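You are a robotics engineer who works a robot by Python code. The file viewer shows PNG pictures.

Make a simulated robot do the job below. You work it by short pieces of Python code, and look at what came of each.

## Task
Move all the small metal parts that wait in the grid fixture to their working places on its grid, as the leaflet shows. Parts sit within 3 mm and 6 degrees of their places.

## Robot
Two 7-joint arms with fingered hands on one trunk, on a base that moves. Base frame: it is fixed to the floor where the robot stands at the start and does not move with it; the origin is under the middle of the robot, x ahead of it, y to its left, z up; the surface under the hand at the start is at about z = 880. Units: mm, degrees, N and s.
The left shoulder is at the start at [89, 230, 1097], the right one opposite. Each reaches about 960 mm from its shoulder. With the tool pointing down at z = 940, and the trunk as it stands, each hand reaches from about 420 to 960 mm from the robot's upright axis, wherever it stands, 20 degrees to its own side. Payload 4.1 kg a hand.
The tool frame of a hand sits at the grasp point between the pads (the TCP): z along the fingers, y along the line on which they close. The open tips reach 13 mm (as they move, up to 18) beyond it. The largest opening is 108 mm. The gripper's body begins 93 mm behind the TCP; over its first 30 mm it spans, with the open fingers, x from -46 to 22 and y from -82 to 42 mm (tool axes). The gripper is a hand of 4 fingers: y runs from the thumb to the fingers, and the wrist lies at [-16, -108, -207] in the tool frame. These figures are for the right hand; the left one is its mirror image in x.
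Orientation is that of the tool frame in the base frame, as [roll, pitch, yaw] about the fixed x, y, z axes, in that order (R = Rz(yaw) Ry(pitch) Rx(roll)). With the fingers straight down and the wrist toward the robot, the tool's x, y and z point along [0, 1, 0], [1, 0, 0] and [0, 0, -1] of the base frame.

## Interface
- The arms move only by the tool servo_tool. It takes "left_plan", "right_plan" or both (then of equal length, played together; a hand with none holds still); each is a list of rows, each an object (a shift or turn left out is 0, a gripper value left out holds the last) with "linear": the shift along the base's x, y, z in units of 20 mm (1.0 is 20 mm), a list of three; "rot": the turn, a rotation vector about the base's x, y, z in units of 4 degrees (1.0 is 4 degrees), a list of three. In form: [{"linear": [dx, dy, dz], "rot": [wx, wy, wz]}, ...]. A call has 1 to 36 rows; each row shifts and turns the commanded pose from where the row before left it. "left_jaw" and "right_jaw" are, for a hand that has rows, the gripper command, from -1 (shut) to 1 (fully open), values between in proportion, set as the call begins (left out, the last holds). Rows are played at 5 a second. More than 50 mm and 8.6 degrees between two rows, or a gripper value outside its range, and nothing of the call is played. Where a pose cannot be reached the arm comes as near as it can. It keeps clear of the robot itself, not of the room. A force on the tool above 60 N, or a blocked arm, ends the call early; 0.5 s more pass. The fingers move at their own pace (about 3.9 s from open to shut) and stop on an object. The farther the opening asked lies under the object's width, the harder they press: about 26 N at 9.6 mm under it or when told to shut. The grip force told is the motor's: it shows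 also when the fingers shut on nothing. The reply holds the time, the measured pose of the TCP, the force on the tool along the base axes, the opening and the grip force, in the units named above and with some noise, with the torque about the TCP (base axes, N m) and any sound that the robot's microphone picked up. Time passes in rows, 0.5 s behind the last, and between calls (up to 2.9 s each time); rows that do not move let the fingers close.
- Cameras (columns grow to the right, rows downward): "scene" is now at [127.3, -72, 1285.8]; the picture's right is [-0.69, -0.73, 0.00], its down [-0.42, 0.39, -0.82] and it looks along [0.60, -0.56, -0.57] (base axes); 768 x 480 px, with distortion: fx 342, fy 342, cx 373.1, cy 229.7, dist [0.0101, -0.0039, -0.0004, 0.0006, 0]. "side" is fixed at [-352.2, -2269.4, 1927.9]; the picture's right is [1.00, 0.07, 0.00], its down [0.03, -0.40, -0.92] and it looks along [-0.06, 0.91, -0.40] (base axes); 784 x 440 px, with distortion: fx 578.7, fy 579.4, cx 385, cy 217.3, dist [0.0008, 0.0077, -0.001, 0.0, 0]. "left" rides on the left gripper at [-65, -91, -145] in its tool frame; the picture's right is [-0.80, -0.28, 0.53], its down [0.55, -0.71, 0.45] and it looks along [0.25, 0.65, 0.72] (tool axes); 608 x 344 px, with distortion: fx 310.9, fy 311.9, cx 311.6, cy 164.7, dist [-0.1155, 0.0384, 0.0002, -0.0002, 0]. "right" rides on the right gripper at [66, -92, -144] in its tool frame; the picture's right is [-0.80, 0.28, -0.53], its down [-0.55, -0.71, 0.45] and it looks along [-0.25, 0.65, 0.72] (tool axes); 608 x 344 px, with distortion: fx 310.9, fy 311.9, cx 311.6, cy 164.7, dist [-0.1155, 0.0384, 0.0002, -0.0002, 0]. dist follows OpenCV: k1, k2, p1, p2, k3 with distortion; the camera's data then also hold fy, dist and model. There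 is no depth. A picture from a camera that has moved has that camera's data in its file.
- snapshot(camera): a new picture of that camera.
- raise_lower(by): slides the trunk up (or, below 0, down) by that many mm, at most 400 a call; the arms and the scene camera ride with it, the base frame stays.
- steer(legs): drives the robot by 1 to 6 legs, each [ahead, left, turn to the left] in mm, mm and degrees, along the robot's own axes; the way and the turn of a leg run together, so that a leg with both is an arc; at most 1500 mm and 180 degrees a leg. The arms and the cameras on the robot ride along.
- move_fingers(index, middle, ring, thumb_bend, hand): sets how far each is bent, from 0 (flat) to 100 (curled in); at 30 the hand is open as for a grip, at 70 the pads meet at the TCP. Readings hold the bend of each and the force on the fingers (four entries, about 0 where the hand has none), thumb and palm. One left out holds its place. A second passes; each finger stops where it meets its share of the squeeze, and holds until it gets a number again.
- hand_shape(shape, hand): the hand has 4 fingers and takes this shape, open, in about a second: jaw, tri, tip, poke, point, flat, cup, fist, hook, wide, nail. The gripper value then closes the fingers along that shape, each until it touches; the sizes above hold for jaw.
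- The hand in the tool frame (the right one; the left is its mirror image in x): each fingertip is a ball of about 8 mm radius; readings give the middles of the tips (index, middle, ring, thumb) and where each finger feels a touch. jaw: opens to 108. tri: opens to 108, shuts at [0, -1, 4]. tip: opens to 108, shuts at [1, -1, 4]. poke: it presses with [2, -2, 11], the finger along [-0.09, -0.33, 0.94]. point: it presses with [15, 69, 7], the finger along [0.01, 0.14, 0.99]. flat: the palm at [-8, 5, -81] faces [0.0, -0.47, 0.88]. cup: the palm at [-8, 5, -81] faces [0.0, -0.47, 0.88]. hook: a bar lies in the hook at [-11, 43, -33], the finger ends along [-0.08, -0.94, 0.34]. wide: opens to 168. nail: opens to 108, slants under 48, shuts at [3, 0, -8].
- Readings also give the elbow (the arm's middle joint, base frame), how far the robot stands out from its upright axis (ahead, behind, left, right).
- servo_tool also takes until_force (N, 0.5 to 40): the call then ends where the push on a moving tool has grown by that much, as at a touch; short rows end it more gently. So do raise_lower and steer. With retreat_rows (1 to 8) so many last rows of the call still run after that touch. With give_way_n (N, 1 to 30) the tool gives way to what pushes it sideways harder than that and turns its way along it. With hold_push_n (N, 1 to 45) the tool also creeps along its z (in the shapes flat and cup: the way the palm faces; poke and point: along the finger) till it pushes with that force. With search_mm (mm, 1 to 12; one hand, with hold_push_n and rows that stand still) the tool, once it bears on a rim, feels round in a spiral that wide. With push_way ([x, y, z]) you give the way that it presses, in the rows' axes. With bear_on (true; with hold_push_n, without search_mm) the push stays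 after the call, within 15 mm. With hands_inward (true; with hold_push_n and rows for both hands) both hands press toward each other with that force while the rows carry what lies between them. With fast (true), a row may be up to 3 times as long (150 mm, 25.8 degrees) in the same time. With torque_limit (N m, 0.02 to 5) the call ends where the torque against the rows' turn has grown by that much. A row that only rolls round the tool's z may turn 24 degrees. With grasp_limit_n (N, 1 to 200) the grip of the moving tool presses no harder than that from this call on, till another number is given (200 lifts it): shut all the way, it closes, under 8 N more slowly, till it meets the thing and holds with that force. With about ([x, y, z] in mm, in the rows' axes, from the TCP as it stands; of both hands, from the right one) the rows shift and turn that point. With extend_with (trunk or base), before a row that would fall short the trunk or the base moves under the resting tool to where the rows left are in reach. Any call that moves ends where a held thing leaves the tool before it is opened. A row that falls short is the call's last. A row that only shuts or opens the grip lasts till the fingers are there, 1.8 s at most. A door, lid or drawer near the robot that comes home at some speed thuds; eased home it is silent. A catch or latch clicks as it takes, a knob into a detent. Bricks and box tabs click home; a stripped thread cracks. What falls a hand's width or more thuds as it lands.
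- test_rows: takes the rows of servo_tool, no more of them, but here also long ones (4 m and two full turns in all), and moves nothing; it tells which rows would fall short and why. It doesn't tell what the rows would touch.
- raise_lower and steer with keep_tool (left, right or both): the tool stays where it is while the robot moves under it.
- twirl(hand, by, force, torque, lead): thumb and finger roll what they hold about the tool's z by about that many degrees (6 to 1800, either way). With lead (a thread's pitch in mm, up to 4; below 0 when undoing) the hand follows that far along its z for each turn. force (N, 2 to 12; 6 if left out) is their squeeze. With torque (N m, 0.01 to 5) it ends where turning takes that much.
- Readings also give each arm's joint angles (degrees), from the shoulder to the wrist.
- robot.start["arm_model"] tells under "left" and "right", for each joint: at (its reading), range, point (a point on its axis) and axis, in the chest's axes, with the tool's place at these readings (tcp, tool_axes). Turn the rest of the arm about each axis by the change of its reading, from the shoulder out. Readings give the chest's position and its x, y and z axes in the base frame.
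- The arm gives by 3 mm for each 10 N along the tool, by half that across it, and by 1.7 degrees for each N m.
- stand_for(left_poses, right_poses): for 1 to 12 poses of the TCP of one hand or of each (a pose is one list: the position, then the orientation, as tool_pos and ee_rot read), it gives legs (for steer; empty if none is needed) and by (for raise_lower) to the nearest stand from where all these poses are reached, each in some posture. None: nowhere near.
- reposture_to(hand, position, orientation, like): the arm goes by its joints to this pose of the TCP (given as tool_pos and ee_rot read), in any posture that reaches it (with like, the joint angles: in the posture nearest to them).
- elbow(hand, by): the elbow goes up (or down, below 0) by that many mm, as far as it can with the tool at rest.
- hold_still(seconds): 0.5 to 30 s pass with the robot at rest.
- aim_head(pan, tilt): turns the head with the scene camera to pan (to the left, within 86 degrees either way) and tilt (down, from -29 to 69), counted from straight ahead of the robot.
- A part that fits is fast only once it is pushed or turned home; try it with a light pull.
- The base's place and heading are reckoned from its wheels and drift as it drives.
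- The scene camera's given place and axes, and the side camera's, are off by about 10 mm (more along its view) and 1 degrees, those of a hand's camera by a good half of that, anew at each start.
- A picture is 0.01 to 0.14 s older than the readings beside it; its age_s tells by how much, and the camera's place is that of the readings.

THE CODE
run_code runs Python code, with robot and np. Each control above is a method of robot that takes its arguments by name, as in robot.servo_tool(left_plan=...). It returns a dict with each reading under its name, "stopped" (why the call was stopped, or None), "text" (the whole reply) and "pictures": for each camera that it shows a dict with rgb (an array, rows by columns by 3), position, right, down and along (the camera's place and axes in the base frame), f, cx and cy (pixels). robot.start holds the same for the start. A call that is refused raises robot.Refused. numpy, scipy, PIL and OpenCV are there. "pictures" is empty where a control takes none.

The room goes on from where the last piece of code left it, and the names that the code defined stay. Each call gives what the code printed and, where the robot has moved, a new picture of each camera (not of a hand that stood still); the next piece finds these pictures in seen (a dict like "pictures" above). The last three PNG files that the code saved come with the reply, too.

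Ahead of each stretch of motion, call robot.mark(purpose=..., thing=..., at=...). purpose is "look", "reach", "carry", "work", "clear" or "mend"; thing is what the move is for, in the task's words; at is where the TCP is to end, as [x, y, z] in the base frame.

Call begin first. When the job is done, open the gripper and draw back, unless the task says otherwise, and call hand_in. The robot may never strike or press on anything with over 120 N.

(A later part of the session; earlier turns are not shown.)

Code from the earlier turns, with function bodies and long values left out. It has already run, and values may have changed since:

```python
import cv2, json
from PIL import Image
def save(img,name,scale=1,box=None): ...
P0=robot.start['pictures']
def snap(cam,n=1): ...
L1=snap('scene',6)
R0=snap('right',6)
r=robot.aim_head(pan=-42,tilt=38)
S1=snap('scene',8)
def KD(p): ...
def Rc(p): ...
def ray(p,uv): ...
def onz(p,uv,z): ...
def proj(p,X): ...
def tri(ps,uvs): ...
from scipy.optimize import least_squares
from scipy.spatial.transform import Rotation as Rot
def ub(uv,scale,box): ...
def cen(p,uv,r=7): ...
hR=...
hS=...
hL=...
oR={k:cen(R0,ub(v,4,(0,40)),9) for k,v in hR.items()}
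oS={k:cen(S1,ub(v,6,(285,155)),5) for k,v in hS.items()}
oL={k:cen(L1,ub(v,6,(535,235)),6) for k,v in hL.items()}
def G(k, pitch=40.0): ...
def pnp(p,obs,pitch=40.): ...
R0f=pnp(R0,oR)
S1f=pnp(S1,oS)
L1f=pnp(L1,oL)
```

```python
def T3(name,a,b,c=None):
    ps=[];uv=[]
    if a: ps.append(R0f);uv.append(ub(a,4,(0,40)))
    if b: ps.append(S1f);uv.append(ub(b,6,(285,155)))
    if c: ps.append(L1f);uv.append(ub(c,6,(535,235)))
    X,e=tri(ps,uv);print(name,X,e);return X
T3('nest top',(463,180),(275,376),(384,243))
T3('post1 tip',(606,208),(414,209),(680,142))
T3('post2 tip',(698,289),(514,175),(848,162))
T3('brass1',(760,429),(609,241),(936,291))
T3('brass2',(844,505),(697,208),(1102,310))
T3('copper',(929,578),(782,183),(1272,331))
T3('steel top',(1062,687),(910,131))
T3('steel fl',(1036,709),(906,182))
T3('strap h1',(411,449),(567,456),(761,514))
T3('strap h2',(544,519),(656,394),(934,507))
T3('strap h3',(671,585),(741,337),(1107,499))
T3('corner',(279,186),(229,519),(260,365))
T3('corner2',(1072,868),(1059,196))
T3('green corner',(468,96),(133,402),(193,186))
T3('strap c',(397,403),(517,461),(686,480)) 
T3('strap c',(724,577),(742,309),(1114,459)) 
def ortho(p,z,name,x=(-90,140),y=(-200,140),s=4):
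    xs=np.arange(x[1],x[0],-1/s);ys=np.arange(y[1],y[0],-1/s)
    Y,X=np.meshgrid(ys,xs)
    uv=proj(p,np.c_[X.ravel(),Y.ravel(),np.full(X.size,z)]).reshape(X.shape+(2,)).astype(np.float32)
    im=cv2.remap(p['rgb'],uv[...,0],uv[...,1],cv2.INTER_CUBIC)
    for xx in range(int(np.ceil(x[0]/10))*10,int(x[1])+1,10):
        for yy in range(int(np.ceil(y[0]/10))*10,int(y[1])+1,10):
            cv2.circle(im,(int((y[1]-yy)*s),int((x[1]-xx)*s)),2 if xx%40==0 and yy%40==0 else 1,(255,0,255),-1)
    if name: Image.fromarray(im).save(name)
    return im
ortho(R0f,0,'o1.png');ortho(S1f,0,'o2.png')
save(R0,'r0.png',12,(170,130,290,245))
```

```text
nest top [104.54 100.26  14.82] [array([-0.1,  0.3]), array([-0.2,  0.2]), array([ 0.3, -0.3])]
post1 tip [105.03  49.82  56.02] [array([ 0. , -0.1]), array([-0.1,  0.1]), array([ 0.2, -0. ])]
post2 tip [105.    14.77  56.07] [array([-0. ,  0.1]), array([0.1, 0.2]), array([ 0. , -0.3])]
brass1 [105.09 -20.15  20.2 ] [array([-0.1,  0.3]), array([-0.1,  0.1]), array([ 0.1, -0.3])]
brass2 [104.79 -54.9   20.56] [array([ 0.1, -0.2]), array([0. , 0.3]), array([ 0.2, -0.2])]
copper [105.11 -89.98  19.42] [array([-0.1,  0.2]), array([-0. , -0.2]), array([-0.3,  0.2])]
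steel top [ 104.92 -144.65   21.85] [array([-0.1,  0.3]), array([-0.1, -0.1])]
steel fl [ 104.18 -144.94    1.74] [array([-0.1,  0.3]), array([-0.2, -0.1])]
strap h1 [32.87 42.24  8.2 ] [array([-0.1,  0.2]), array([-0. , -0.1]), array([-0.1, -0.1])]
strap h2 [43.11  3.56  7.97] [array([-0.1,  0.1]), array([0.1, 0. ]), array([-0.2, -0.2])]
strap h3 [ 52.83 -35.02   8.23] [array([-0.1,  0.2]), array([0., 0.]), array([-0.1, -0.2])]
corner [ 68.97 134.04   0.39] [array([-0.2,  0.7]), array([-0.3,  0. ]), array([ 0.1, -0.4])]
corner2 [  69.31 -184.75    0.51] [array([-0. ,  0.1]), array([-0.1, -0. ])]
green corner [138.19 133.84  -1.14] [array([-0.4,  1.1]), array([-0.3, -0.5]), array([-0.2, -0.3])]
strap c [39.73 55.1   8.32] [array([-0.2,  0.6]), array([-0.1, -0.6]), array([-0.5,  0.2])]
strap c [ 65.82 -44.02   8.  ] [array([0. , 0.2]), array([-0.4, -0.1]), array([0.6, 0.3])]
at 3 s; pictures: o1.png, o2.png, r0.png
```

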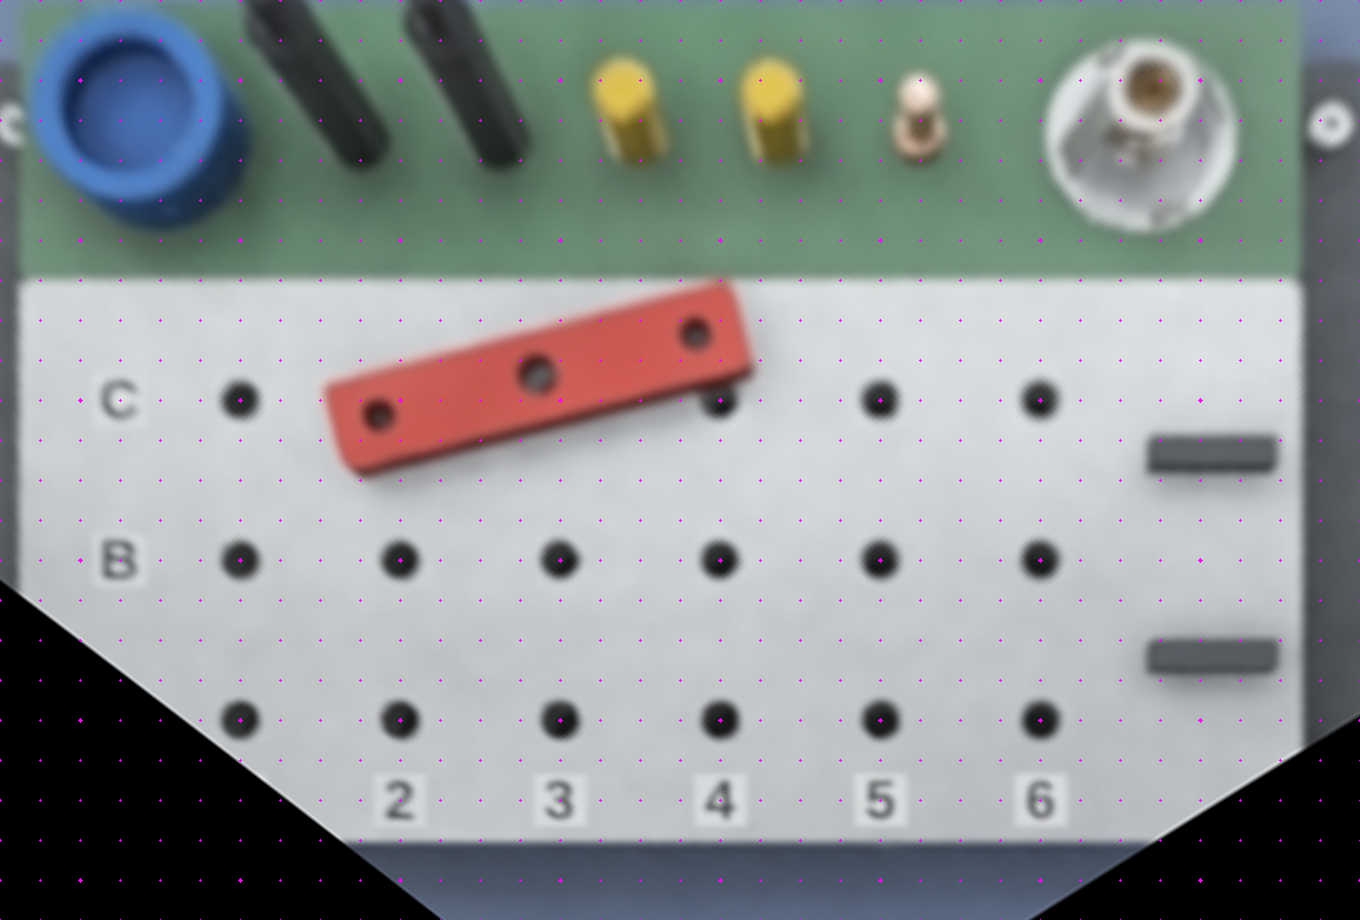

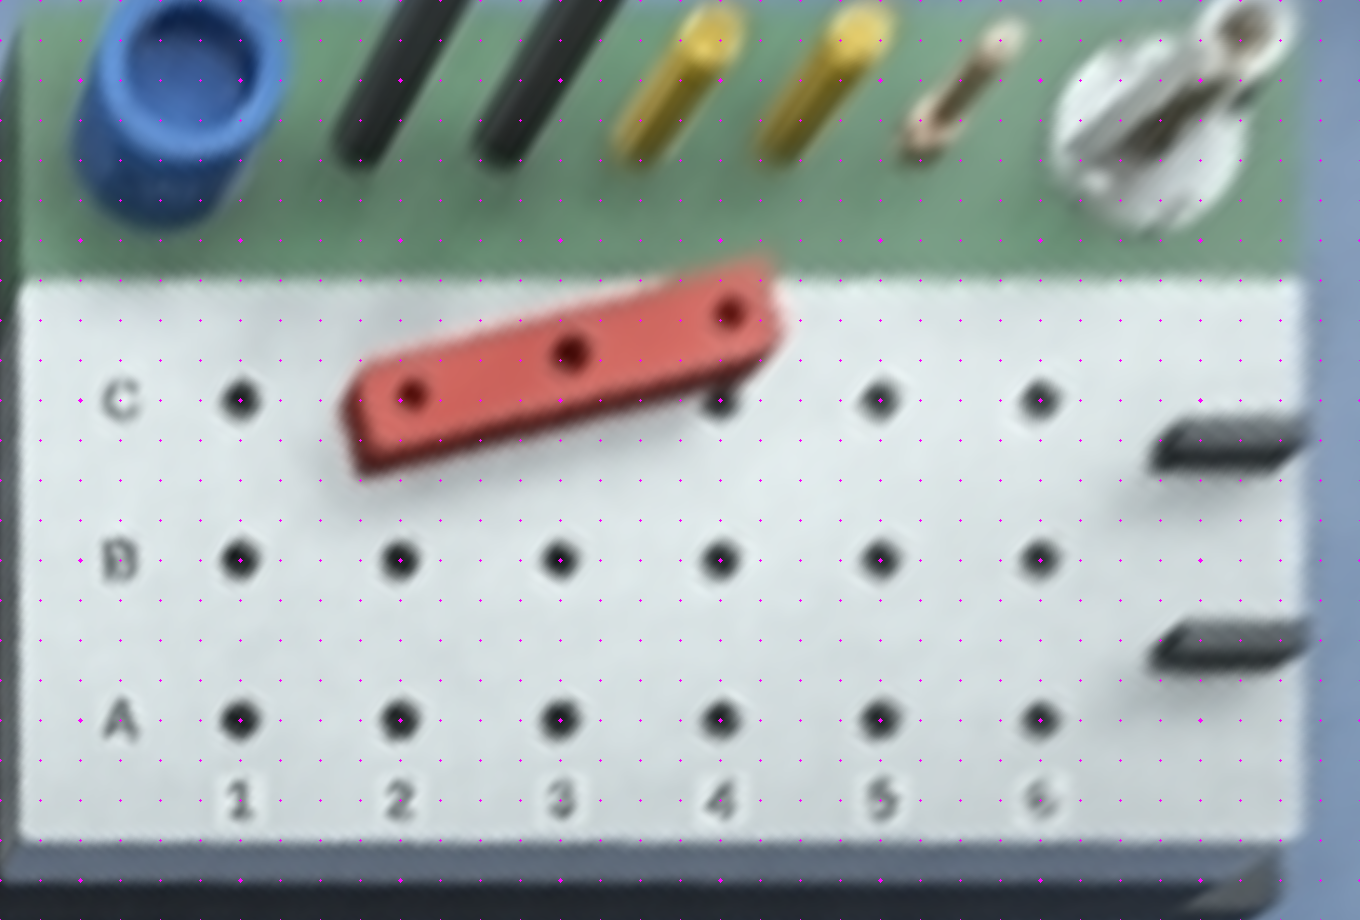

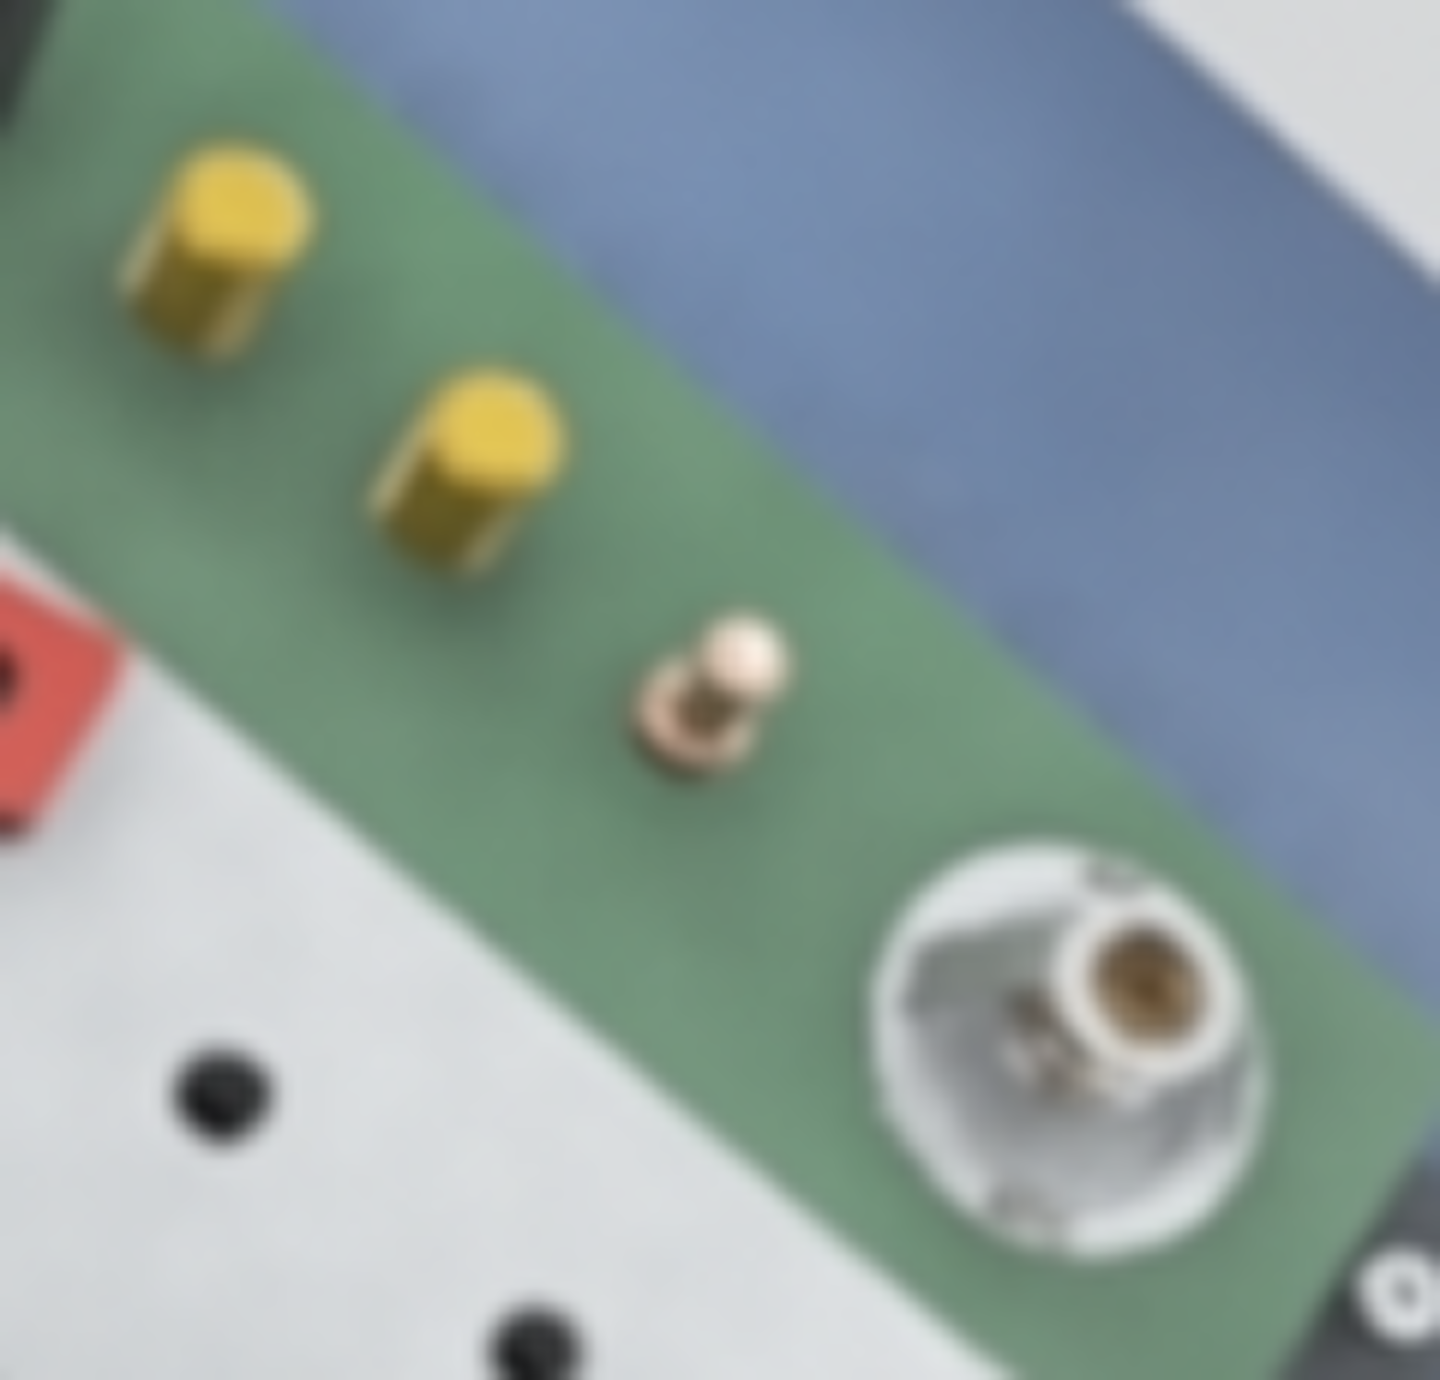

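```python
Ft=np.array([428.,-403.,909.]);FR=Rot.from_euler('z',-9.75,degrees=True)
def F2B(x): return FR.apply(x)+Ft
def B2F(x): return FR.inv().apply(np.array(x)-Ft)
def ori(yaw,pitch=0,roll=0): # tool orientation; yaw = direction of tool y in the fixture frame
    return FR*Rot.from_euler('z',yaw,degrees=True)*Rot.from_euler('y',pitch,degrees=True)*Rot.from_euler('x',roll,degrees=True)*Rot.from_euler('xyz',[180,0,90],degrees=True)
last=r
def pose(r=None):
    r=r or last
    return np.array(r['right_tool_pos'],float),Rot.from_euler('xyz',r['right_ee_rot'],degrees=True)
def longrows(wps):
    p,R=pose();rows=[]
    for q,Q in wps:
        rows.append({'linear':((q-p)/20).tolist(),'rot':((Q*R.inv()).as_rotvec(degrees=True)/4).tolist()});p,R=q,Q
    return rows
for yaw in (90,70,-90):
    t=robot.test_rows(right_plan=longrows([(F2B([43,3.6,60]),ori(14.5)),(F2B([43,3.6,12]),ori(14.5)),(F2B([43,3.6,50]),ori(14.5)),(F2B([0,-163,50]),ori(yaw)),(F2B([0,-163,15]),ori(yaw)),(F2B([0,-163,80]),ori(yaw)),(F2B([105,100,80]),ori(0)),(F2B([105,100,12]),ori(0)),(F2B([0,0,12]),ori(0)),(F2B([-40,-80,12]),ori(0))]))
    print(yaw,t['text'])
```

```text
90 right hand would fall short: row 9, 10 (row 9: joint 1, 4 at its end (1 is at the shoulder); short by 48.0 mm and 0.0 degrees; another posture of the arm reaches the last pose; with extend_with the robot looks for a place from which the rows are in reach)
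right fingertips at the last pose, as now bent (base frame): [[435.0, -476.0, 919.0], [433.0, -495.0, 919.0], [430.0, -513.0, 923.0], [312.0, -471.0, 921.0]]
70 right hand would fall short: row 9, 10 (row 9: joint 1, 4 at its end (1 is at the shoulder); short by 49.0 mm and 0.0 degrees; another posture of the arm reaches the last pose; with extend_with the robot looks for a place from which the rows are in reach)
right fingertips at the last pose, as now bent (base frame): [[435.0, -476.0, 919.0], [433.0, -495.0, 919.0], [430.0, -513.0, 923.0], [312.0, -471.0, 921.0]]
-90 right hand would fall short: row 9, 10 (row 9: joint 1, 4 at its end (1 is at the shoulder); short by 46.0 mm and 0.0 degrees; another posture of the arm reaches the last pose; with extend_with the robot looks for a place from which the rows are in reach)
right fingertips at the last pose, as now bent (base frame): [[435.0, -476.0, 919.0], [433.0, -495.0, 919.0], [430.0, -513.0, 923.0], [312.0, -471.0, 921.0]]
at 3 s; pictures: scene, side
```

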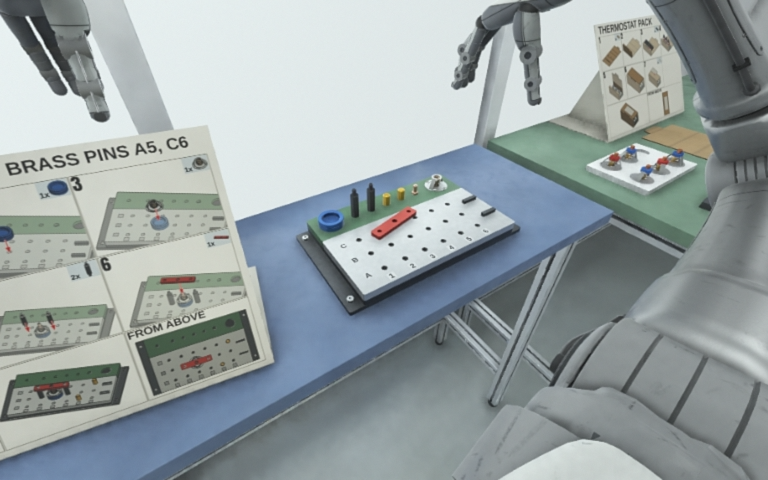

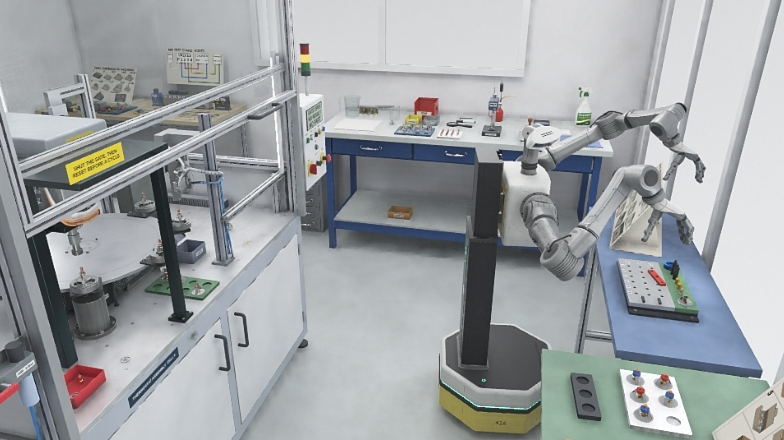

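```python
AM=robot.start['arm_model']['right']
q0=np.array(AM['at']);rng=np.array(AM['range']);JP=np.array(AM['point']);JA=np.array(AM['axis']);JA/=np.linalg.norm(JA,axis=1,keepdims=True)
TR0=Rot.from_matrix(np.array(AM['tool_axes']).T)
def fk(q):
    R=Rot.identity();t=np.zeros(3);pts=[]
    for i in range(7):
        pts.append(R.apply(JP[i])+t)
        Ri=Rot.from_rotvec(JA[i]*np.radians(q[i]-q0[i]))
        t=R.apply(JP[i]-Ri.apply(JP[i]))+t;R=R*Ri
    return R.apply(AM['tcp'])+t,R*TR0,np.array(pts)
mid=rng.mean(1);half=(rng[:,1]-rng[:,0])/2
def ik(p,R,chest,qi=q0):
    def f(q):
        a,b,_=fk(q)
        return np.r_[a+chest-p,(b*R.inv()).as_rotvec(degrees=True)*3,((q-mid)/half)**4*1.]
    s=least_squares(f,qi,bounds=(rng[:,0],rng[:,1]),max_nfev=80)
    return s.x,np.linalg.norm(s.fun[:6])
tests=[([0,0,12],0),([0,40,65],0),([-40,-80,12],0),([105,100,12],0),([105,-145,12],0),([0,-163,15],90),([43,3,12],14.5)]
for back,up in ((0,150),(0,250),(100,100),(150,100),(100,160)):
    print(back,up)
    for x,yw in tests:
        q,e=ik(F2B(x),ori(yw),np.array([2.7-back,-2.3,1066+up]))
        print('  ',x,yw,np.round(q),round(e,1),'margin',np.round((half-abs(q-mid)).min()))
print(tri([L1,S1],[(534,143),(207,125)]))
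print(onz(L1,[(480,380),(219,295)],880))
```

```text
0 150
   [0, 0, 12] 0 [ -0.  99. -38. 144.  20. -53.  92.] 2.3 margin 0.0
   [0, 40, 65] 0 [   9.   37.    5.  144.   36. -115.   38.] 29.5 margin 0.0
   [-40, -80, 12] 0 [-44.  80.  13. 143.  31. -54.  63.] 0.0 margin 1.0
   [105, 100, 12] 0 [ 38.  77. -59. 134.  31. -73.  85.] 0.0 margin 10.0
   [105, -145, 12] 0 [-11.  78.  -0. 118.  51. -56.  42.] 0.0 margin 26.0
   [0, -163, 15] 90 [-13.  84.  10. 100. 120. -80. -78.] 0.0 margin 35.0
   [43, 3, 12] 14.5 [ -3.  90. -24. 137.  36. -49.  62.] 0.0 margin 7.0
0 250
   [0, 0, 12] 0 [-10.  73. -30. 135.  12. -61.  74.] 0.0 margin 9.0
   [0, 40, 65] 0 [ -1.  75. -33. 143.  17. -72.  77.] 0.0 margin 1.0
   [-40, -80, 12] 0 [-31.  87. -21. 131.   4. -41.  87.] 0.0 margin 13.0
   [105, 100, 12] 0 [ 30.  69. -63. 124.  18. -67.  86.] 0.0 margin 20.0
   [105, -145, 12] 0 [ -8.  57.  -1. 111.  40. -60.  29.] 0.0 margin 33.0
   [0, -163, 15] 90 [ -7.  76.  -3.  95. 113. -76. -84.] 0.0 margin 39.0
   [43, 3, 12] 14.5 [ -8.  66. -21. 129.  28. -56.  45.] 0.0 margin 15.0
100 100
   [0, 0, 12] 0 [ 18.  84. -30. 135.  43. -69.  71.] 0.0 margin 9.0
   [0, 40, 65] 0 [ 32.  85. -35. 139.  50. -77.  75.] 0.0 margin 5.0
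   [-40, -80, 12] 0 [-23. 102.  -2. 134.  42. -46.  74.] 0.0 margin 10.0
   [105, 100, 12] 0 [ 58.  73. -68. 119.  44. -68.  79.] 0.0 margin 25.0
   [105, -145, 12] 0 [ 19.  83. -23. 106.  59. -57.  41.] 0.0 margin 38.0
   [0, -163, 15] 90 [ 22.  86. -18.  86. 123. -84. -77.] 0.0 margin 31.0
   [43, 3, 12] 14.5 [ 23.  83. -31. 126.  53. -59.  50.] 0.0 margin 18.0
150 100
   [0, 0, 12] 0 [ 34.  84. -45. 127.  45. -65.  71.] 0.0 margin 17.0
   [0, 40, 65] 0 [ 49.  85. -54. 131.  51. -70.  76.] 0.0 margin 13.0
   [-40, -80, 12] 0 [  4.  91. -19. 129.  48. -57.  64.] 0.0 margin 15.0
   [105, 100, 12] 0 [ 57.  66. -63. 109.  46. -69.  72.] 0.0 margin 35.0
   [105, -145, 12] 0 [ 32.  79. -34.  97.  61. -57.  39.] 0.0 margin 47.0
   [0, -163, 15] 90 [ 38.  82. -32.  77. 122. -86. -79.] 0.0 margin 29.0
   [43, 3, 12] 14.5 [ 34.  79. -40. 117.  55. -59.  47.] 0.0 margin 27.0
100 160
   [0, 0, 12] 0 [ 17.  82. -39. 131.  33. -64.  74.] 0.0 margin 13.0
   [0, 40, 65] 0 [ 27.  81. -40. 136.  39. -74.  76.] 0.0 margin 8.0
   [-40, -80, 12] 0 [-12.  82. -10. 132.  37. -57.  63.] 0.0 margin 12.0
   [105, 100, 12] 0 [ 48.  68. -64. 116.  37. -68.  78.] 0.0 margin 28.0
   [105, -145, 12] 0 [ 16.  78. -26. 103.  53. -53.  42.] 0.0 margin 41.0
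   [0, -163, 15] 90 [ 19.  81. -19.  85. 119. -81. -80.] 0.0 margin 34.0
   [43, 3, 12] 14.5 [ 23.  81. -40. 123.  44. -53.  54.] 0.0 margin 21.0
(array([ 606.94, -201.05, 1109.93]), [array([-0.6,  2.3]), array([-0.7, -2.4])])
[[ 402.98 -125.21  880.  ]
 [ 537.2   263.74  880.  ]]
at 3 s; pictures: none, as the robot has not moved
```

```python
X,e=tri([L1f,S1f],[(534,143),(207.5,125)]);print(F2B(X),e)
X,e=tri([L1f,S1f],[(480.5,380.5),(274,363)]);print(F2B(X),e)
print(onz(P0['left'],[(524,305),(242,327)],1135))
for back,up in ((180,40),(180,80),(220,60)):
    print(back,up)
    for x,yw in tests+[([0,40,110],0)]:
        q,e=ik(F2B(x),ori(yw),np.array([2.7-back,-2.3,1066+up]))
        print('  ',x,yw,np.round(q),round(e,1),'margin',np.round((half-abs(q-mid)).min()))
save(P0['side'],'side.png',4,(520,80,760,340))
```

```text
[ 538.07 -165.34 1139.11] [array([ 0.1, -0.5]), array([0.1, 0.5])]
[ 385.82 -112.49  892.76] [array([-0.2,  1.3]), array([-0.3, -1.2])]
[[ 546.96 -156.16 1135.  ]
 [ 604.99   10.51 1135.  ]]
180 40
   [0, 0, 12] 0 [ 50.  87. -54. 124.  55. -66.  69.] 0.0 margin 20.0
   [0, 40, 65] 0 [-49. 138.  37. 119.  67. -39.  85.] 0.0 margin 9.0
   [-40, -80, 12] 0 [ 17.  93. -21. 126.  59. -62.  59.] 0.0 margin 18.0
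   [105, 100, 12] 0 [ 74.  69. -76. 105.  57. -65.  71.] 0.0 margin 39.0
   [105, -145, 12] 0 [ 46.  81. -44.  92.  68. -59.  36.] 0.0 margin 52.0
   [0, -163, 15] 90 [ 54.  82. -44.  69. 126. -90. -79.] 0.0 margin 25.0
   [43, 3, 12] 14.5 [ 55.  84. -57. 114.  65. -56.  47.] 0.0 margin 30.0
   [0, 40, 110] 0 [-45. 136.  40. 118.  76. -44.  76.] 0.0 margin 11.0
180 80
   [0, 0, 12] 0 [ 45.  84. -54. 123.  49. -64.  71.] 0.0 margin 21.0
   [0, 40, 65] 0 [ 63.  85. -67. 126.  55. -67.  75.] 0.0 margin 18.0
   [-40, -80, 12] 0 [ 15.  90. -25. 125.  53. -60.  61.] 0.0 margin 19.0
   [105, 100, 12] 0 [ 68.  67. -74. 104.  52. -64.  72.] 0.0 margin 40.0
   [105, -145, 12] 0 [ 39.  77. -37.  91.  63. -59.  35.] 0.0 margin 53.0
   [0, -163, 15] 90 [ 48.  80. -41.  69. 123. -88. -80.] 0.0 margin 27.0
   [43, 3, 12] 14.5 [ 42.  78. -45. 113.  59. -59.  45.] 0.0 margin 31.0
   [0, 40, 110] 0 [-49. 138.  37. 119.  68. -40.  84.] 0.0 margin 9.0
220 60
   [0, 0, 12] 0 [ 58.  83. -65. 117.  54. -61.  69.] 0.0 margin 27.0
   [0, 40, 65] 0 [-56. 143.  40. 111.  67. -36.  84.] 0.0 margin 4.0
   [-40, -80, 12] 0 [ 31.  89. -38. 119.  57. -60.  59.] 0.0 margin 25.0
   [105, 100, 12] 0 [ 73.  63. -75.  95.  56. -63.  67.] 0.0 margin 49.0
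   [105, -145, 12] 0 [ 50.  74. -46.  82.  66. -59.  32.] 0.0 margin 56.0
   [0, -163, 15] 90 [ 60.  75. -50.  57. 123. -91. -83.] 0.0 margin 24.0
   [43, 3, 12] 14.5 [ 53.  76. -53. 105.  63. -58.  42.] 0.0 margin 39.0
   [0, 40, 110] 0 [-52. 141.  43. 110.  77. -40.  76.] 0.0 margin 6.0
at 3 s; pictures: side.png
```

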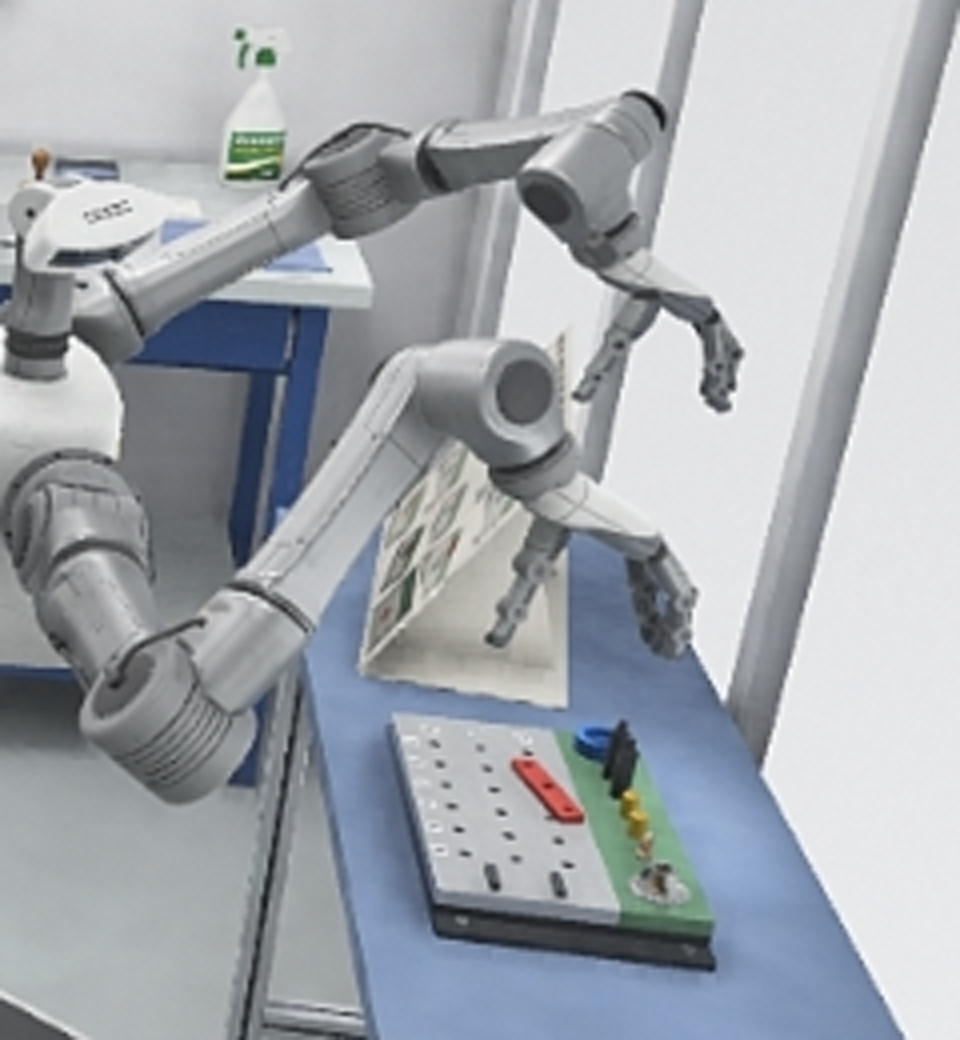

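```python
def show(r):
    global last
    last=r
    p,R=pose(r)
    e=(FR.inv()*R*Rot.from_euler('xyz',[180,0,90],degrees=True).inv()).as_euler('ZYX',degrees=True)
    print('t',r['t'],'F',B2F(p),'ypr',e,'force',FR.inv().apply(r['right_force']),'tq',r['right_ft_torque'],'open',r['right_opening'],'grip',r['right_gripper_force'],'ff',r['right_finger forces'],'stopped',r['stopped'])
    known=set(robot.start.keys())
    for k in r:
        if k not in known: print('   ',k,':',r[k])
    print('    tips',r['right_fingertips'],'q',r['right_joint angles'],'chest',r['chest position'])
    return r
robot.mark(purpose="reach",thing="red strap",at=F2B([43,3.6,12]).tolist())
show(robot.raise_lower(by=70))
show(robot.steer(legs=[[-190,0,0]]))
show(robot.hand_shape(shape='tri',hand='right'))
print(last['text'])
```

```text
t 4.5 F [  -1.97 -143.81  293.6 ] ypr [9.75 0.   0.1 ] force [ 0.32 -1.26 -0.1 ] tq [0.03, 0.02, -0.02] open 107.6 grip 0.1 ff [0.0, 0.1, 0.0, 0.0, 0.1, 0.0] stopped None
    tips [[9.0, 60.2, 4.1], [-10.5, 62.5, 4.6], [-28.6, 61.9, 0.2], [-7.4, -61.4, 1.8]] q [-8.7, 89.0, 59.5, 119.7, 98.0, -101.8, 28.0] chest [4.1, -2.5, 1136.4]
t 6.7 F [-191.51 -177.5   293.6 ] ypr [9.65 0.1  0.1 ] force [ 0.33 -0.15 -0.1 ] tq [-0.01, 0.01, 0.02] open 107.6 grip 0.1 ff [0.1, 0.0, 0.1, 0.0, 0.0, 0.0] stopped None
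    tips [[9.0, 60.2, 4.1], [-10.5, 62.5, 4.6], [-28.6, 61.9, 0.2], [-7.4, -61.4, 1.8]] q [-8.6, 89.1, 59.4, 119.6, 98.0, -101.8, 28.0] chest [-186.0, -3.2, 1136.6]
t 7.6 F [-192.53 -177.47  294.2 ] ypr [9.65 0.1  0.1 ] force [-0.03  0.2   0.5 ] tq [0.0, 0.02, -0.02] open 105.5 grip 0.0 ff [0.0, 0.0, 0.1, 0.1, 0.0, 0.0] stopped None
    tips [[10.5, 61.4, 3.1], [-10.5, 62.5, 4.6], [-27.3, -7.6, -56.4], [-7.4, -61.4, 1.8]] q [-8.6, 89.0, 59.5, 119.7, 98.0, -101.8, 28.0] chest [-186.5, -3.2, 1136.7]
t: 7.6
left_tool_pos: [434.5, -85.1, 1241.1]
left_ee_rot: [-179.9, 0.0, 89.8]
left_force: [-0.5, 0.2, 0.0]
left_ft_torque: [0.02, 0.0, 0.04]
left_opening: 107.4
left_gripper_force: 0.0
left_shape: jaw
left_bend: [30.0, 30.0, 30.0, 30.0]
left_finger forces: [0.1, 0.1, 0.0, 0.0, 0.0, 0.0]
left_fingertips: [[-9.4, 60.8, 4.3], [10.2, 61.8, 3.9], [27.9, 61.9, -0.3], [6.7, -61.0, 1.9]]
left_joint angles: [117.9, 32.4, -69.1, 68.8, -97.5, 92.4, -118.3]
left_elbow: [227.4, 242.5, 1367.5]
right_tool_pos: [208.2, -545.3, 1203.2]
right_ee_rot: [-179.9, -0.1, 89.9]
right_force: [0.0, 0.2, 0.5]
right_ft_torque: [0.0, 0.02, -0.02]
right_opening: 105.5
right_gripper_force: 0.0
right_shape: tri
right_bend: [30.0, 30.0, 93.0, 31.0]
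right_finger forces: [0.0, 0.0, 0.1, 0.1, 0.0, 0.0]
right_fingertips: [[10.5, 61.4, 3.1], [-10.5, 62.5, 4.6], [-27.3, -7.6, -56.4], [-7.4, -61.4, 1.8]]
right_joint angles: [-8.6, 89.0, 59.5, 119.7, 98.0, -101.8, 28.0]
right_elbow: [-121.6, -623.4, 1158.3]
trunk travel left (down, up): [-643.0, 297.0]
robot x, y, heading: [-191.1, -3.5, 0.1]
stands out: [707.0, 289.0, 315.0, 695.0]
chest position: [-186.5, -3.2, 1136.7]
chest axes: [[1.0, -0.004, -0.0031], [0.004, 1.0, 0.0023], [0.0031, -0.0024, 1.0]]
head pan, tilt: [-41.9, 38.0]
at 8 s; pictures: scene, right, left, side
```

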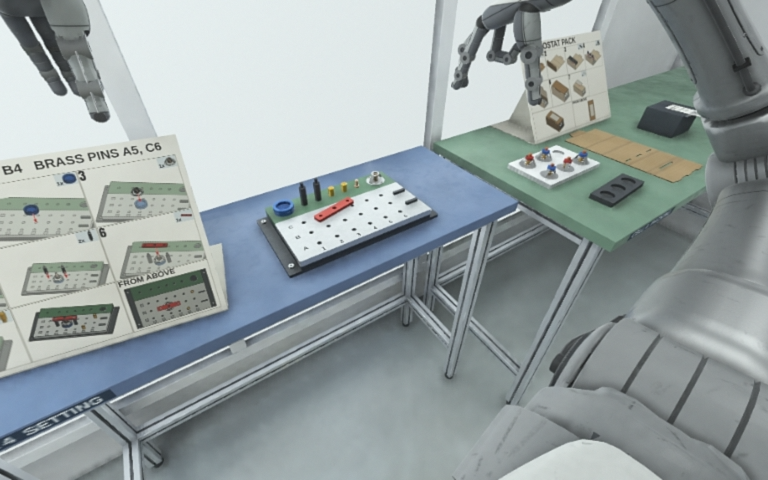

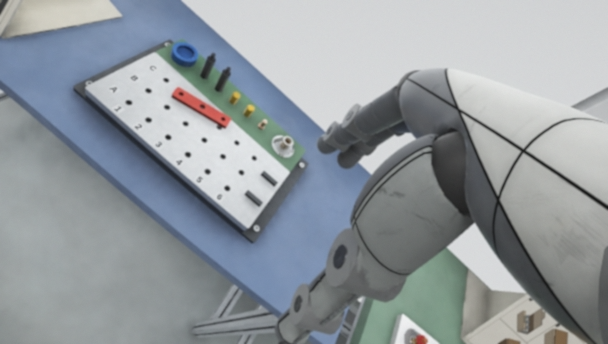

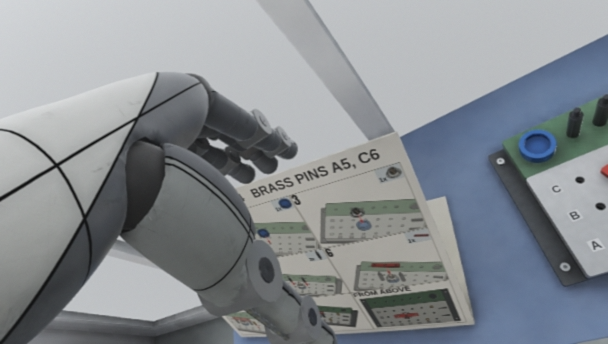

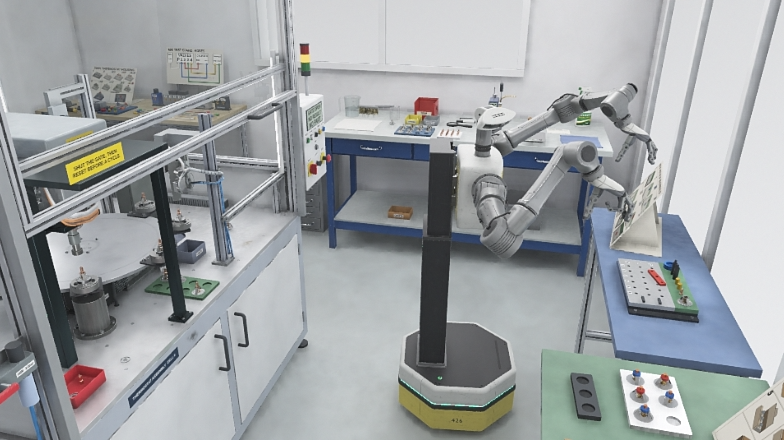

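```python
ALL=[a+str(i) for a in 'ABC' for i in range(1,7)]
hidden={'C2','C3','C4'}
dC=np.zeros(6)   # hand camera correction: rotvec (deg), shift, in camera axes
def camF(p,dC_=None,Ft_=None,FR_=None):
    d=dC if dC_ is None else dC_; t=Ft if Ft_ is None else Ft_; R=FR if FR_ is None else FR_
    M=Rc(p).T
    pos=p['position']+M@d[3:]; M2=M@Rot.from_rotvec(d[:3],degrees=True).as_matrix()
    q=dict(p);q['position']=R.inv().apply(pos-t);q['right'],q['down'],q['along']=(R.inv().as_matrix()@M2).T
    return q
def blobs(p,thr=0.5):
    g=p['rgb'].astype(float).max(2)
    bg=cv2.morphologyEx(g,cv2.MORPH_CLOSE,cv2.getStructuringElement(cv2.MORPH_ELLIPSE,(29,29)))
    m=(g<thr*bg).astype(np.uint8)
    n,lab,st,c=cv2.connectedComponentsWithStats(m)
    return c[1:][(st[1:,4]>=3)&(st[1:,4]<500)]
def holefit(q,X,rad=4.5):
    # centre of a dark hole, measured in the plane of the plate; returns pixel or None
    X=np.array(X,float).copy()
    g=q['rgb'].astype(np.float32).mean(2);H,W=g.shape
    a=np.arange(-9,9.01,.25);DX,DY=np.meshgrid(a,a);rr=np.hypot(DX,DY)
    for it in range(3):
        uv=proj(q,np.c_[X[0]+DX.ravel(),X[1]+DY.ravel(),np.full(DX.size,X[2])]).reshape(DX.shape+(2,)).astype(np.float32)
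        u=uv[rr<7.5]
        if u.min()<0 or u[:,0].max()>W-1 or u[:,1].max()>H-1: return None
        w=cv2.remap(g,uv[...,0],uv[...,1],cv2.INTER_LINEAR,borderMode=cv2.BORDER_REPLICATE)
        ring=w[(rr>7.3)&(rr<8.5)];bg=np.median(ring);lo=np.median(w[rr<2.5])
        if lo>0.6*bg: return None
        ww=np.clip(((bg-w)/(bg-lo)-.3)/.4,0,1)*(rr<7.3)
        X[0]+=(ww*DX).sum()/ww.sum();X[1]+=(ww*DY).sum()/ww.sum()
    r_=np.sqrt(ww.sum()*.0625/np.pi)
    if ring.min()<0.72*bg or abs(r_-rad)>.7: return None
    return proj(q,X)[0]
import io,contextlib
def detect(q,tol=25):
    ks=[k for k in ALL if k not in hidden]
    Xs=np.array([G(k) for k in ks])
    front=((Xs-q['position'])@q['along'])/np.linalg.norm(Xs-q['position'],axis=1)>.55
    ks=[k for k,f in zip(ks,front) if f]
    if not ks: return {}
    U=proj(q,[G(k) for k in ks]);B=blobs(q)
    best=(0,np.zeros(2))
    for u in U:
        for b in B:
            d=b-u
            if np.linalg.norm(d)<tol:
                s=np.exp(-np.linalg.norm(U[:,None]+d-B[None],axis=2).min(1)**2/18).sum()-.01*np.linalg.norm(d)
                if s>best[0]:best=(s,d)
    o={}
    for k,u in zip(ks,U+best[1]):
        dd=np.linalg.norm(B-u,axis=1)
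        if len(dd) and dd.min()<6:
            c=holefit(q,onz(q,B[dd.argmin()],0)[0])
            if c is not None:o[k]=c
    return o
views=[]
def view(n=4,tol=20,add=True):
    p=snap('right',n);o=detect(camF(p),tol)
    v=dict(p=p,o=o,tool=pose(),tips=np.array(last['right_fingertips']))
    print(len(o),list(o))
    if len(o)>=5 and len({k[0] for k in o})>1: v['q']=pnp(p,o)
    if o: print('mean offset seen-minus-model',np.mean([onz(camF(p),o[k],0)[0]-G(k) for k in o],0))
    if add: views.append(v)
    return v
def jawv(mm): return float(np.clip(mm/54.-1,-1,1))
def path(wps,v=30,w=7,start=None,blend=True):
    # smooth rows through waypoints (base pos, Rot); v mm/row, w deg/row at most
    p,R=start or pose()
    Ps=[p]+[np.array(a,float) for a,b in wps];Rs=[R]+[b for a,b in wps]
    seg=[max(np.linalg.norm(Ps[i+1]-Ps[i])/v,(Rs[i+1]*Rs[i].inv()).magnitude()*57.3/w,1e-3) for i in range(len(wps))]
    S=np.r_[0,np.cumsum(seg)];T=S[-1]
    n=int(np.ceil(T+1.2)) if T>1 else 1
    wt=np.minimum(1,np.minimum(np.arange(n)+.8,n-np.arange(n)-.2)/2.);s=np.cumsum(wt)/wt.sum()*T
    rows=[]
    for x in s:
        i=min(np.searchsorted(S,x-1e-9)-1,len(seg)-1);f=(x-S[i])/seg[i]
        q=Ps[i]+(Ps[i+1]-Ps[i])*f;Q=Rot.from_rotvec((Rs[i+1]*Rs[i].inv()).as_rotvec()*f)*Rs[i]
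        rows.append({'linear':((q-p)/20).tolist(),'rot':((Q*R.inv()).as_rotvec(degrees=True)/4).tolist()});p,R=q,Q
    return rows
Z={'linear':[0,0,0]}
def go(wps,jaw=None,v=30,w=7,still=0,**kw):
    rows=path([(F2B(x),ori(*np.atleast_1d(y))) for x,y in wps],v,w)+[Z]*still
    if jaw is not None: kw['right_jaw']=jawv(jaw)
    return show(robot.servo_tool(right_plan=rows,**kw))
v=view(tol=9)
go([([-40,-60,150],13)],jaw=42,v=35,still=1)
v=view(tol=14)
```

```text
15 ['A1', 'A2', 'A3', 'A4', 'A5', 'A6', 'B1', 'B2', 'B3', 'B4', 'B5', 'B6', 'C1', 'C5', 'C6']
rms 0.04633444574135215 fixture at [ 427.75 -401.8   912.59] [ 0.46 -0.05 -9.87]
mean offset seen-minus-model [ 1.71  2.07 -0.  ]
t 10.6 F [-40.19 -60.18 152.7 ] ypr [13.05  0.    0.  ] force [ 0.49  0.69 -0.2 ] tq [0.02, 0.01, 0.03] open 40.6 grip 0.0 ff [0.0, 0.1, 0.1, 0.1, 0.1, 0.1] stopped None
    right joints allow a turn about the tool's z of : [130.0, -110.0]
    tips [[8.5, 27.8, 3.9], [-8.3, 29.2, 3.7], [-26.7, -8.3, -59.0], [-2.2, -29.1, 2.8]] q [-21.8, 122.8, 19.6, 119.1, 91.3, -39.9, 41.2] chest [-185.9, -2.8, 1137.1]
13 ['A1', 'A2', 'A3', 'A4', 'A5', 'A6', 'B1', 'B2', 'B3', 'B4', 'B5', 'C1', 'C5']
rms 0.047814005035774446 fixture at [ 428.21 -402.37  910.86] [ 0.27  0.   -9.87]
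mean offset seen-minus-model [0.9 0.8 0. ]
at 11 s; pictures: scene, right, side
```

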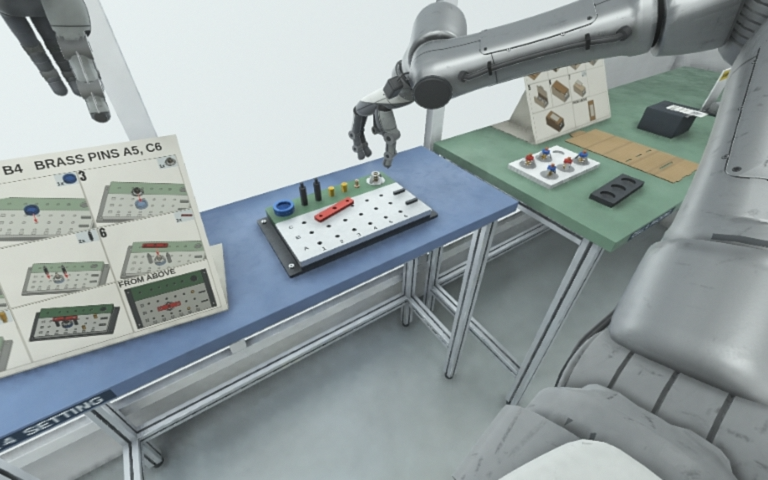

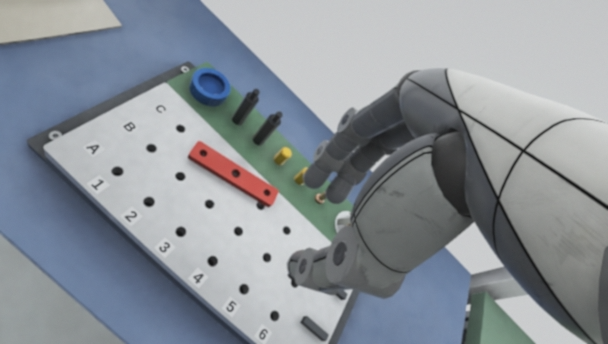

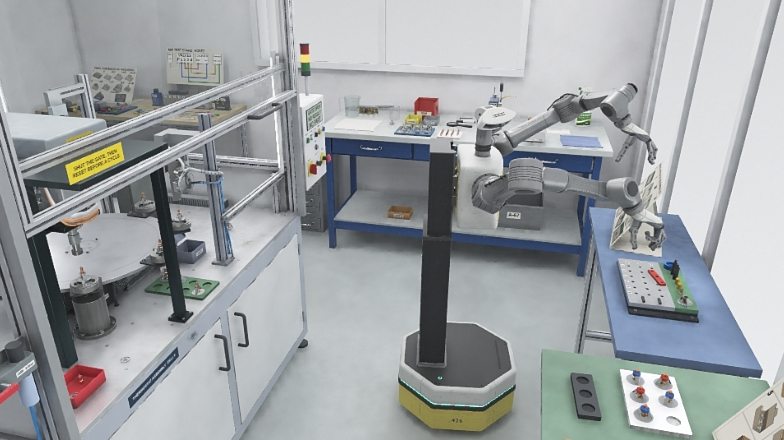

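```python
def overlay(q,name,scale=4,box=None,circles=(),spheres=(),pts=(),lines=()):
    H,W=q['rgb'].shape[:2];box=box or (0,0,W,H)
    im=cv2.resize(q['rgb'][box[1]:box[3],box[0]:box[2]],None,fx=scale,fy=scale,interpolation=cv2.INTER_CUBIC)
    def px(X): return np.round(((proj(q,X)-box[:2]+.5)*scale-.5)*16).astype(np.int32)
    a=np.linspace(0,2*np.pi,40,endpoint=False)
    for c in circles:
        X=np.array(c[0])+c[1]*np.c_[np.cos(a),np.sin(a),0*a]
        for u in px(X): cv2.circle(im,tuple(int(k) for k in u),14,c[2] if len(c)>2 else (255,0,255),-1,cv2.LINE_AA,4)
    for c,r_ in spheres:
        d=np.array(c)-q['position'];d/=np.linalg.norm(d);e1=np.cross(d,[0,0,1]);e1/=np.linalg.norm(e1);e2=np.cross(d,e1)
        for u in px(np.array(c)+r_*(np.outer(np.cos(a),e1)+np.outer(np.sin(a),e2))): cv2.circle(im,tuple(int(k) for k in u),14,(0,255,0),-1,cv2.LINE_AA,4)
    for X in pts: cv2.circle(im,tuple(int(k) for k in px(X)[0]),32,(255,255,0),-1,cv2.LINE_AA,4)
    for L in lines: cv2.polylines(im,[px(L)],False,(0,255,255),1,cv2.LINE_AA,4)
    if name: Image.fromarray(im).save(name)
    return im
def tipsF(v):
    p,R=v['tool'];return B2F(p+R.apply(v['tips']))
for i,v in enumerate(views):
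    overlay(camF(v['p']),f't{i}.png',5,(240,100,420,344),spheres=[(t,8) for t in tipsF(v)[[0,1,3]]])
print(last['text'])
```

```text
t: 10.6
left_tool_pos: [434.4, -85.1, 1241.2]
left_ee_rot: [-179.9, 0.0, 89.8]
left_force: [0.4, -0.2, -0.8]
left_ft_torque: [0.04, -0.01, 0.0]
left_opening: 107.4
left_gripper_force: 0.0
left_shape: jaw
left_bend: [30.0, 30.0, 30.0, 30.0]
left_finger forces: [0.0, 0.0, 0.0, 0.0, 0.0, 0.0]
left_fingertips: [[-9.4, 60.8, 4.3], [10.2, 61.8, 3.9], [27.9, 61.9, -0.3], [6.7, -61.0, 1.9]]
left_joint angles: [118.0, 32.4, -69.1, 68.9, -97.5, 92.4, -118.2]
left_elbow: [228.9, 239.8, 1366.5]
right_tool_pos: [378.2, -455.5, 1061.7]
right_ee_rot: [180.0, 0.0, 93.3]
right_force: [0.6, 0.6, -0.2]
right_ft_torque: [0.02, 0.01, 0.03]
right_opening: 40.6
right_gripper_force: 0.0
right_shape: tri
right_bend: [55.0, 54.0, 95.0, 55.0]
right_finger forces: [0.0, 0.1, 0.1, 0.1, 0.1, 0.1]
right_fingertips: [[8.5, 27.8, 3.9], [-8.3, 29.2, 3.7], [-26.7, -8.3, -59.0], [-2.2, -29.1, 2.8]]
right_joint angles: [-21.8, 122.8, 19.6, 119.1, 91.3, -39.9, 41.2]
right_elbow: [-62.4, -561.3, 1335.8]
right joints allow a turn about the tool's z of: [130.0, -110.0]
trunk travel left (down, up): [-643.0, 297.0]
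robot x, y, heading: [-191.1, -3.5, 0.1]
stands out: [707.0, 289.0, 316.0, 648.0]
chest position: [-185.9, -2.8, 1137.1]
chest axes: [[1.0, -0.004, -0.0035], [0.004, 1.0, 0.0021], [0.0035, -0.0021, 1.0]]
head pan, tilt: [-41.9, 38.0]
at 11 s; pictures: t0.png, t1.png
```

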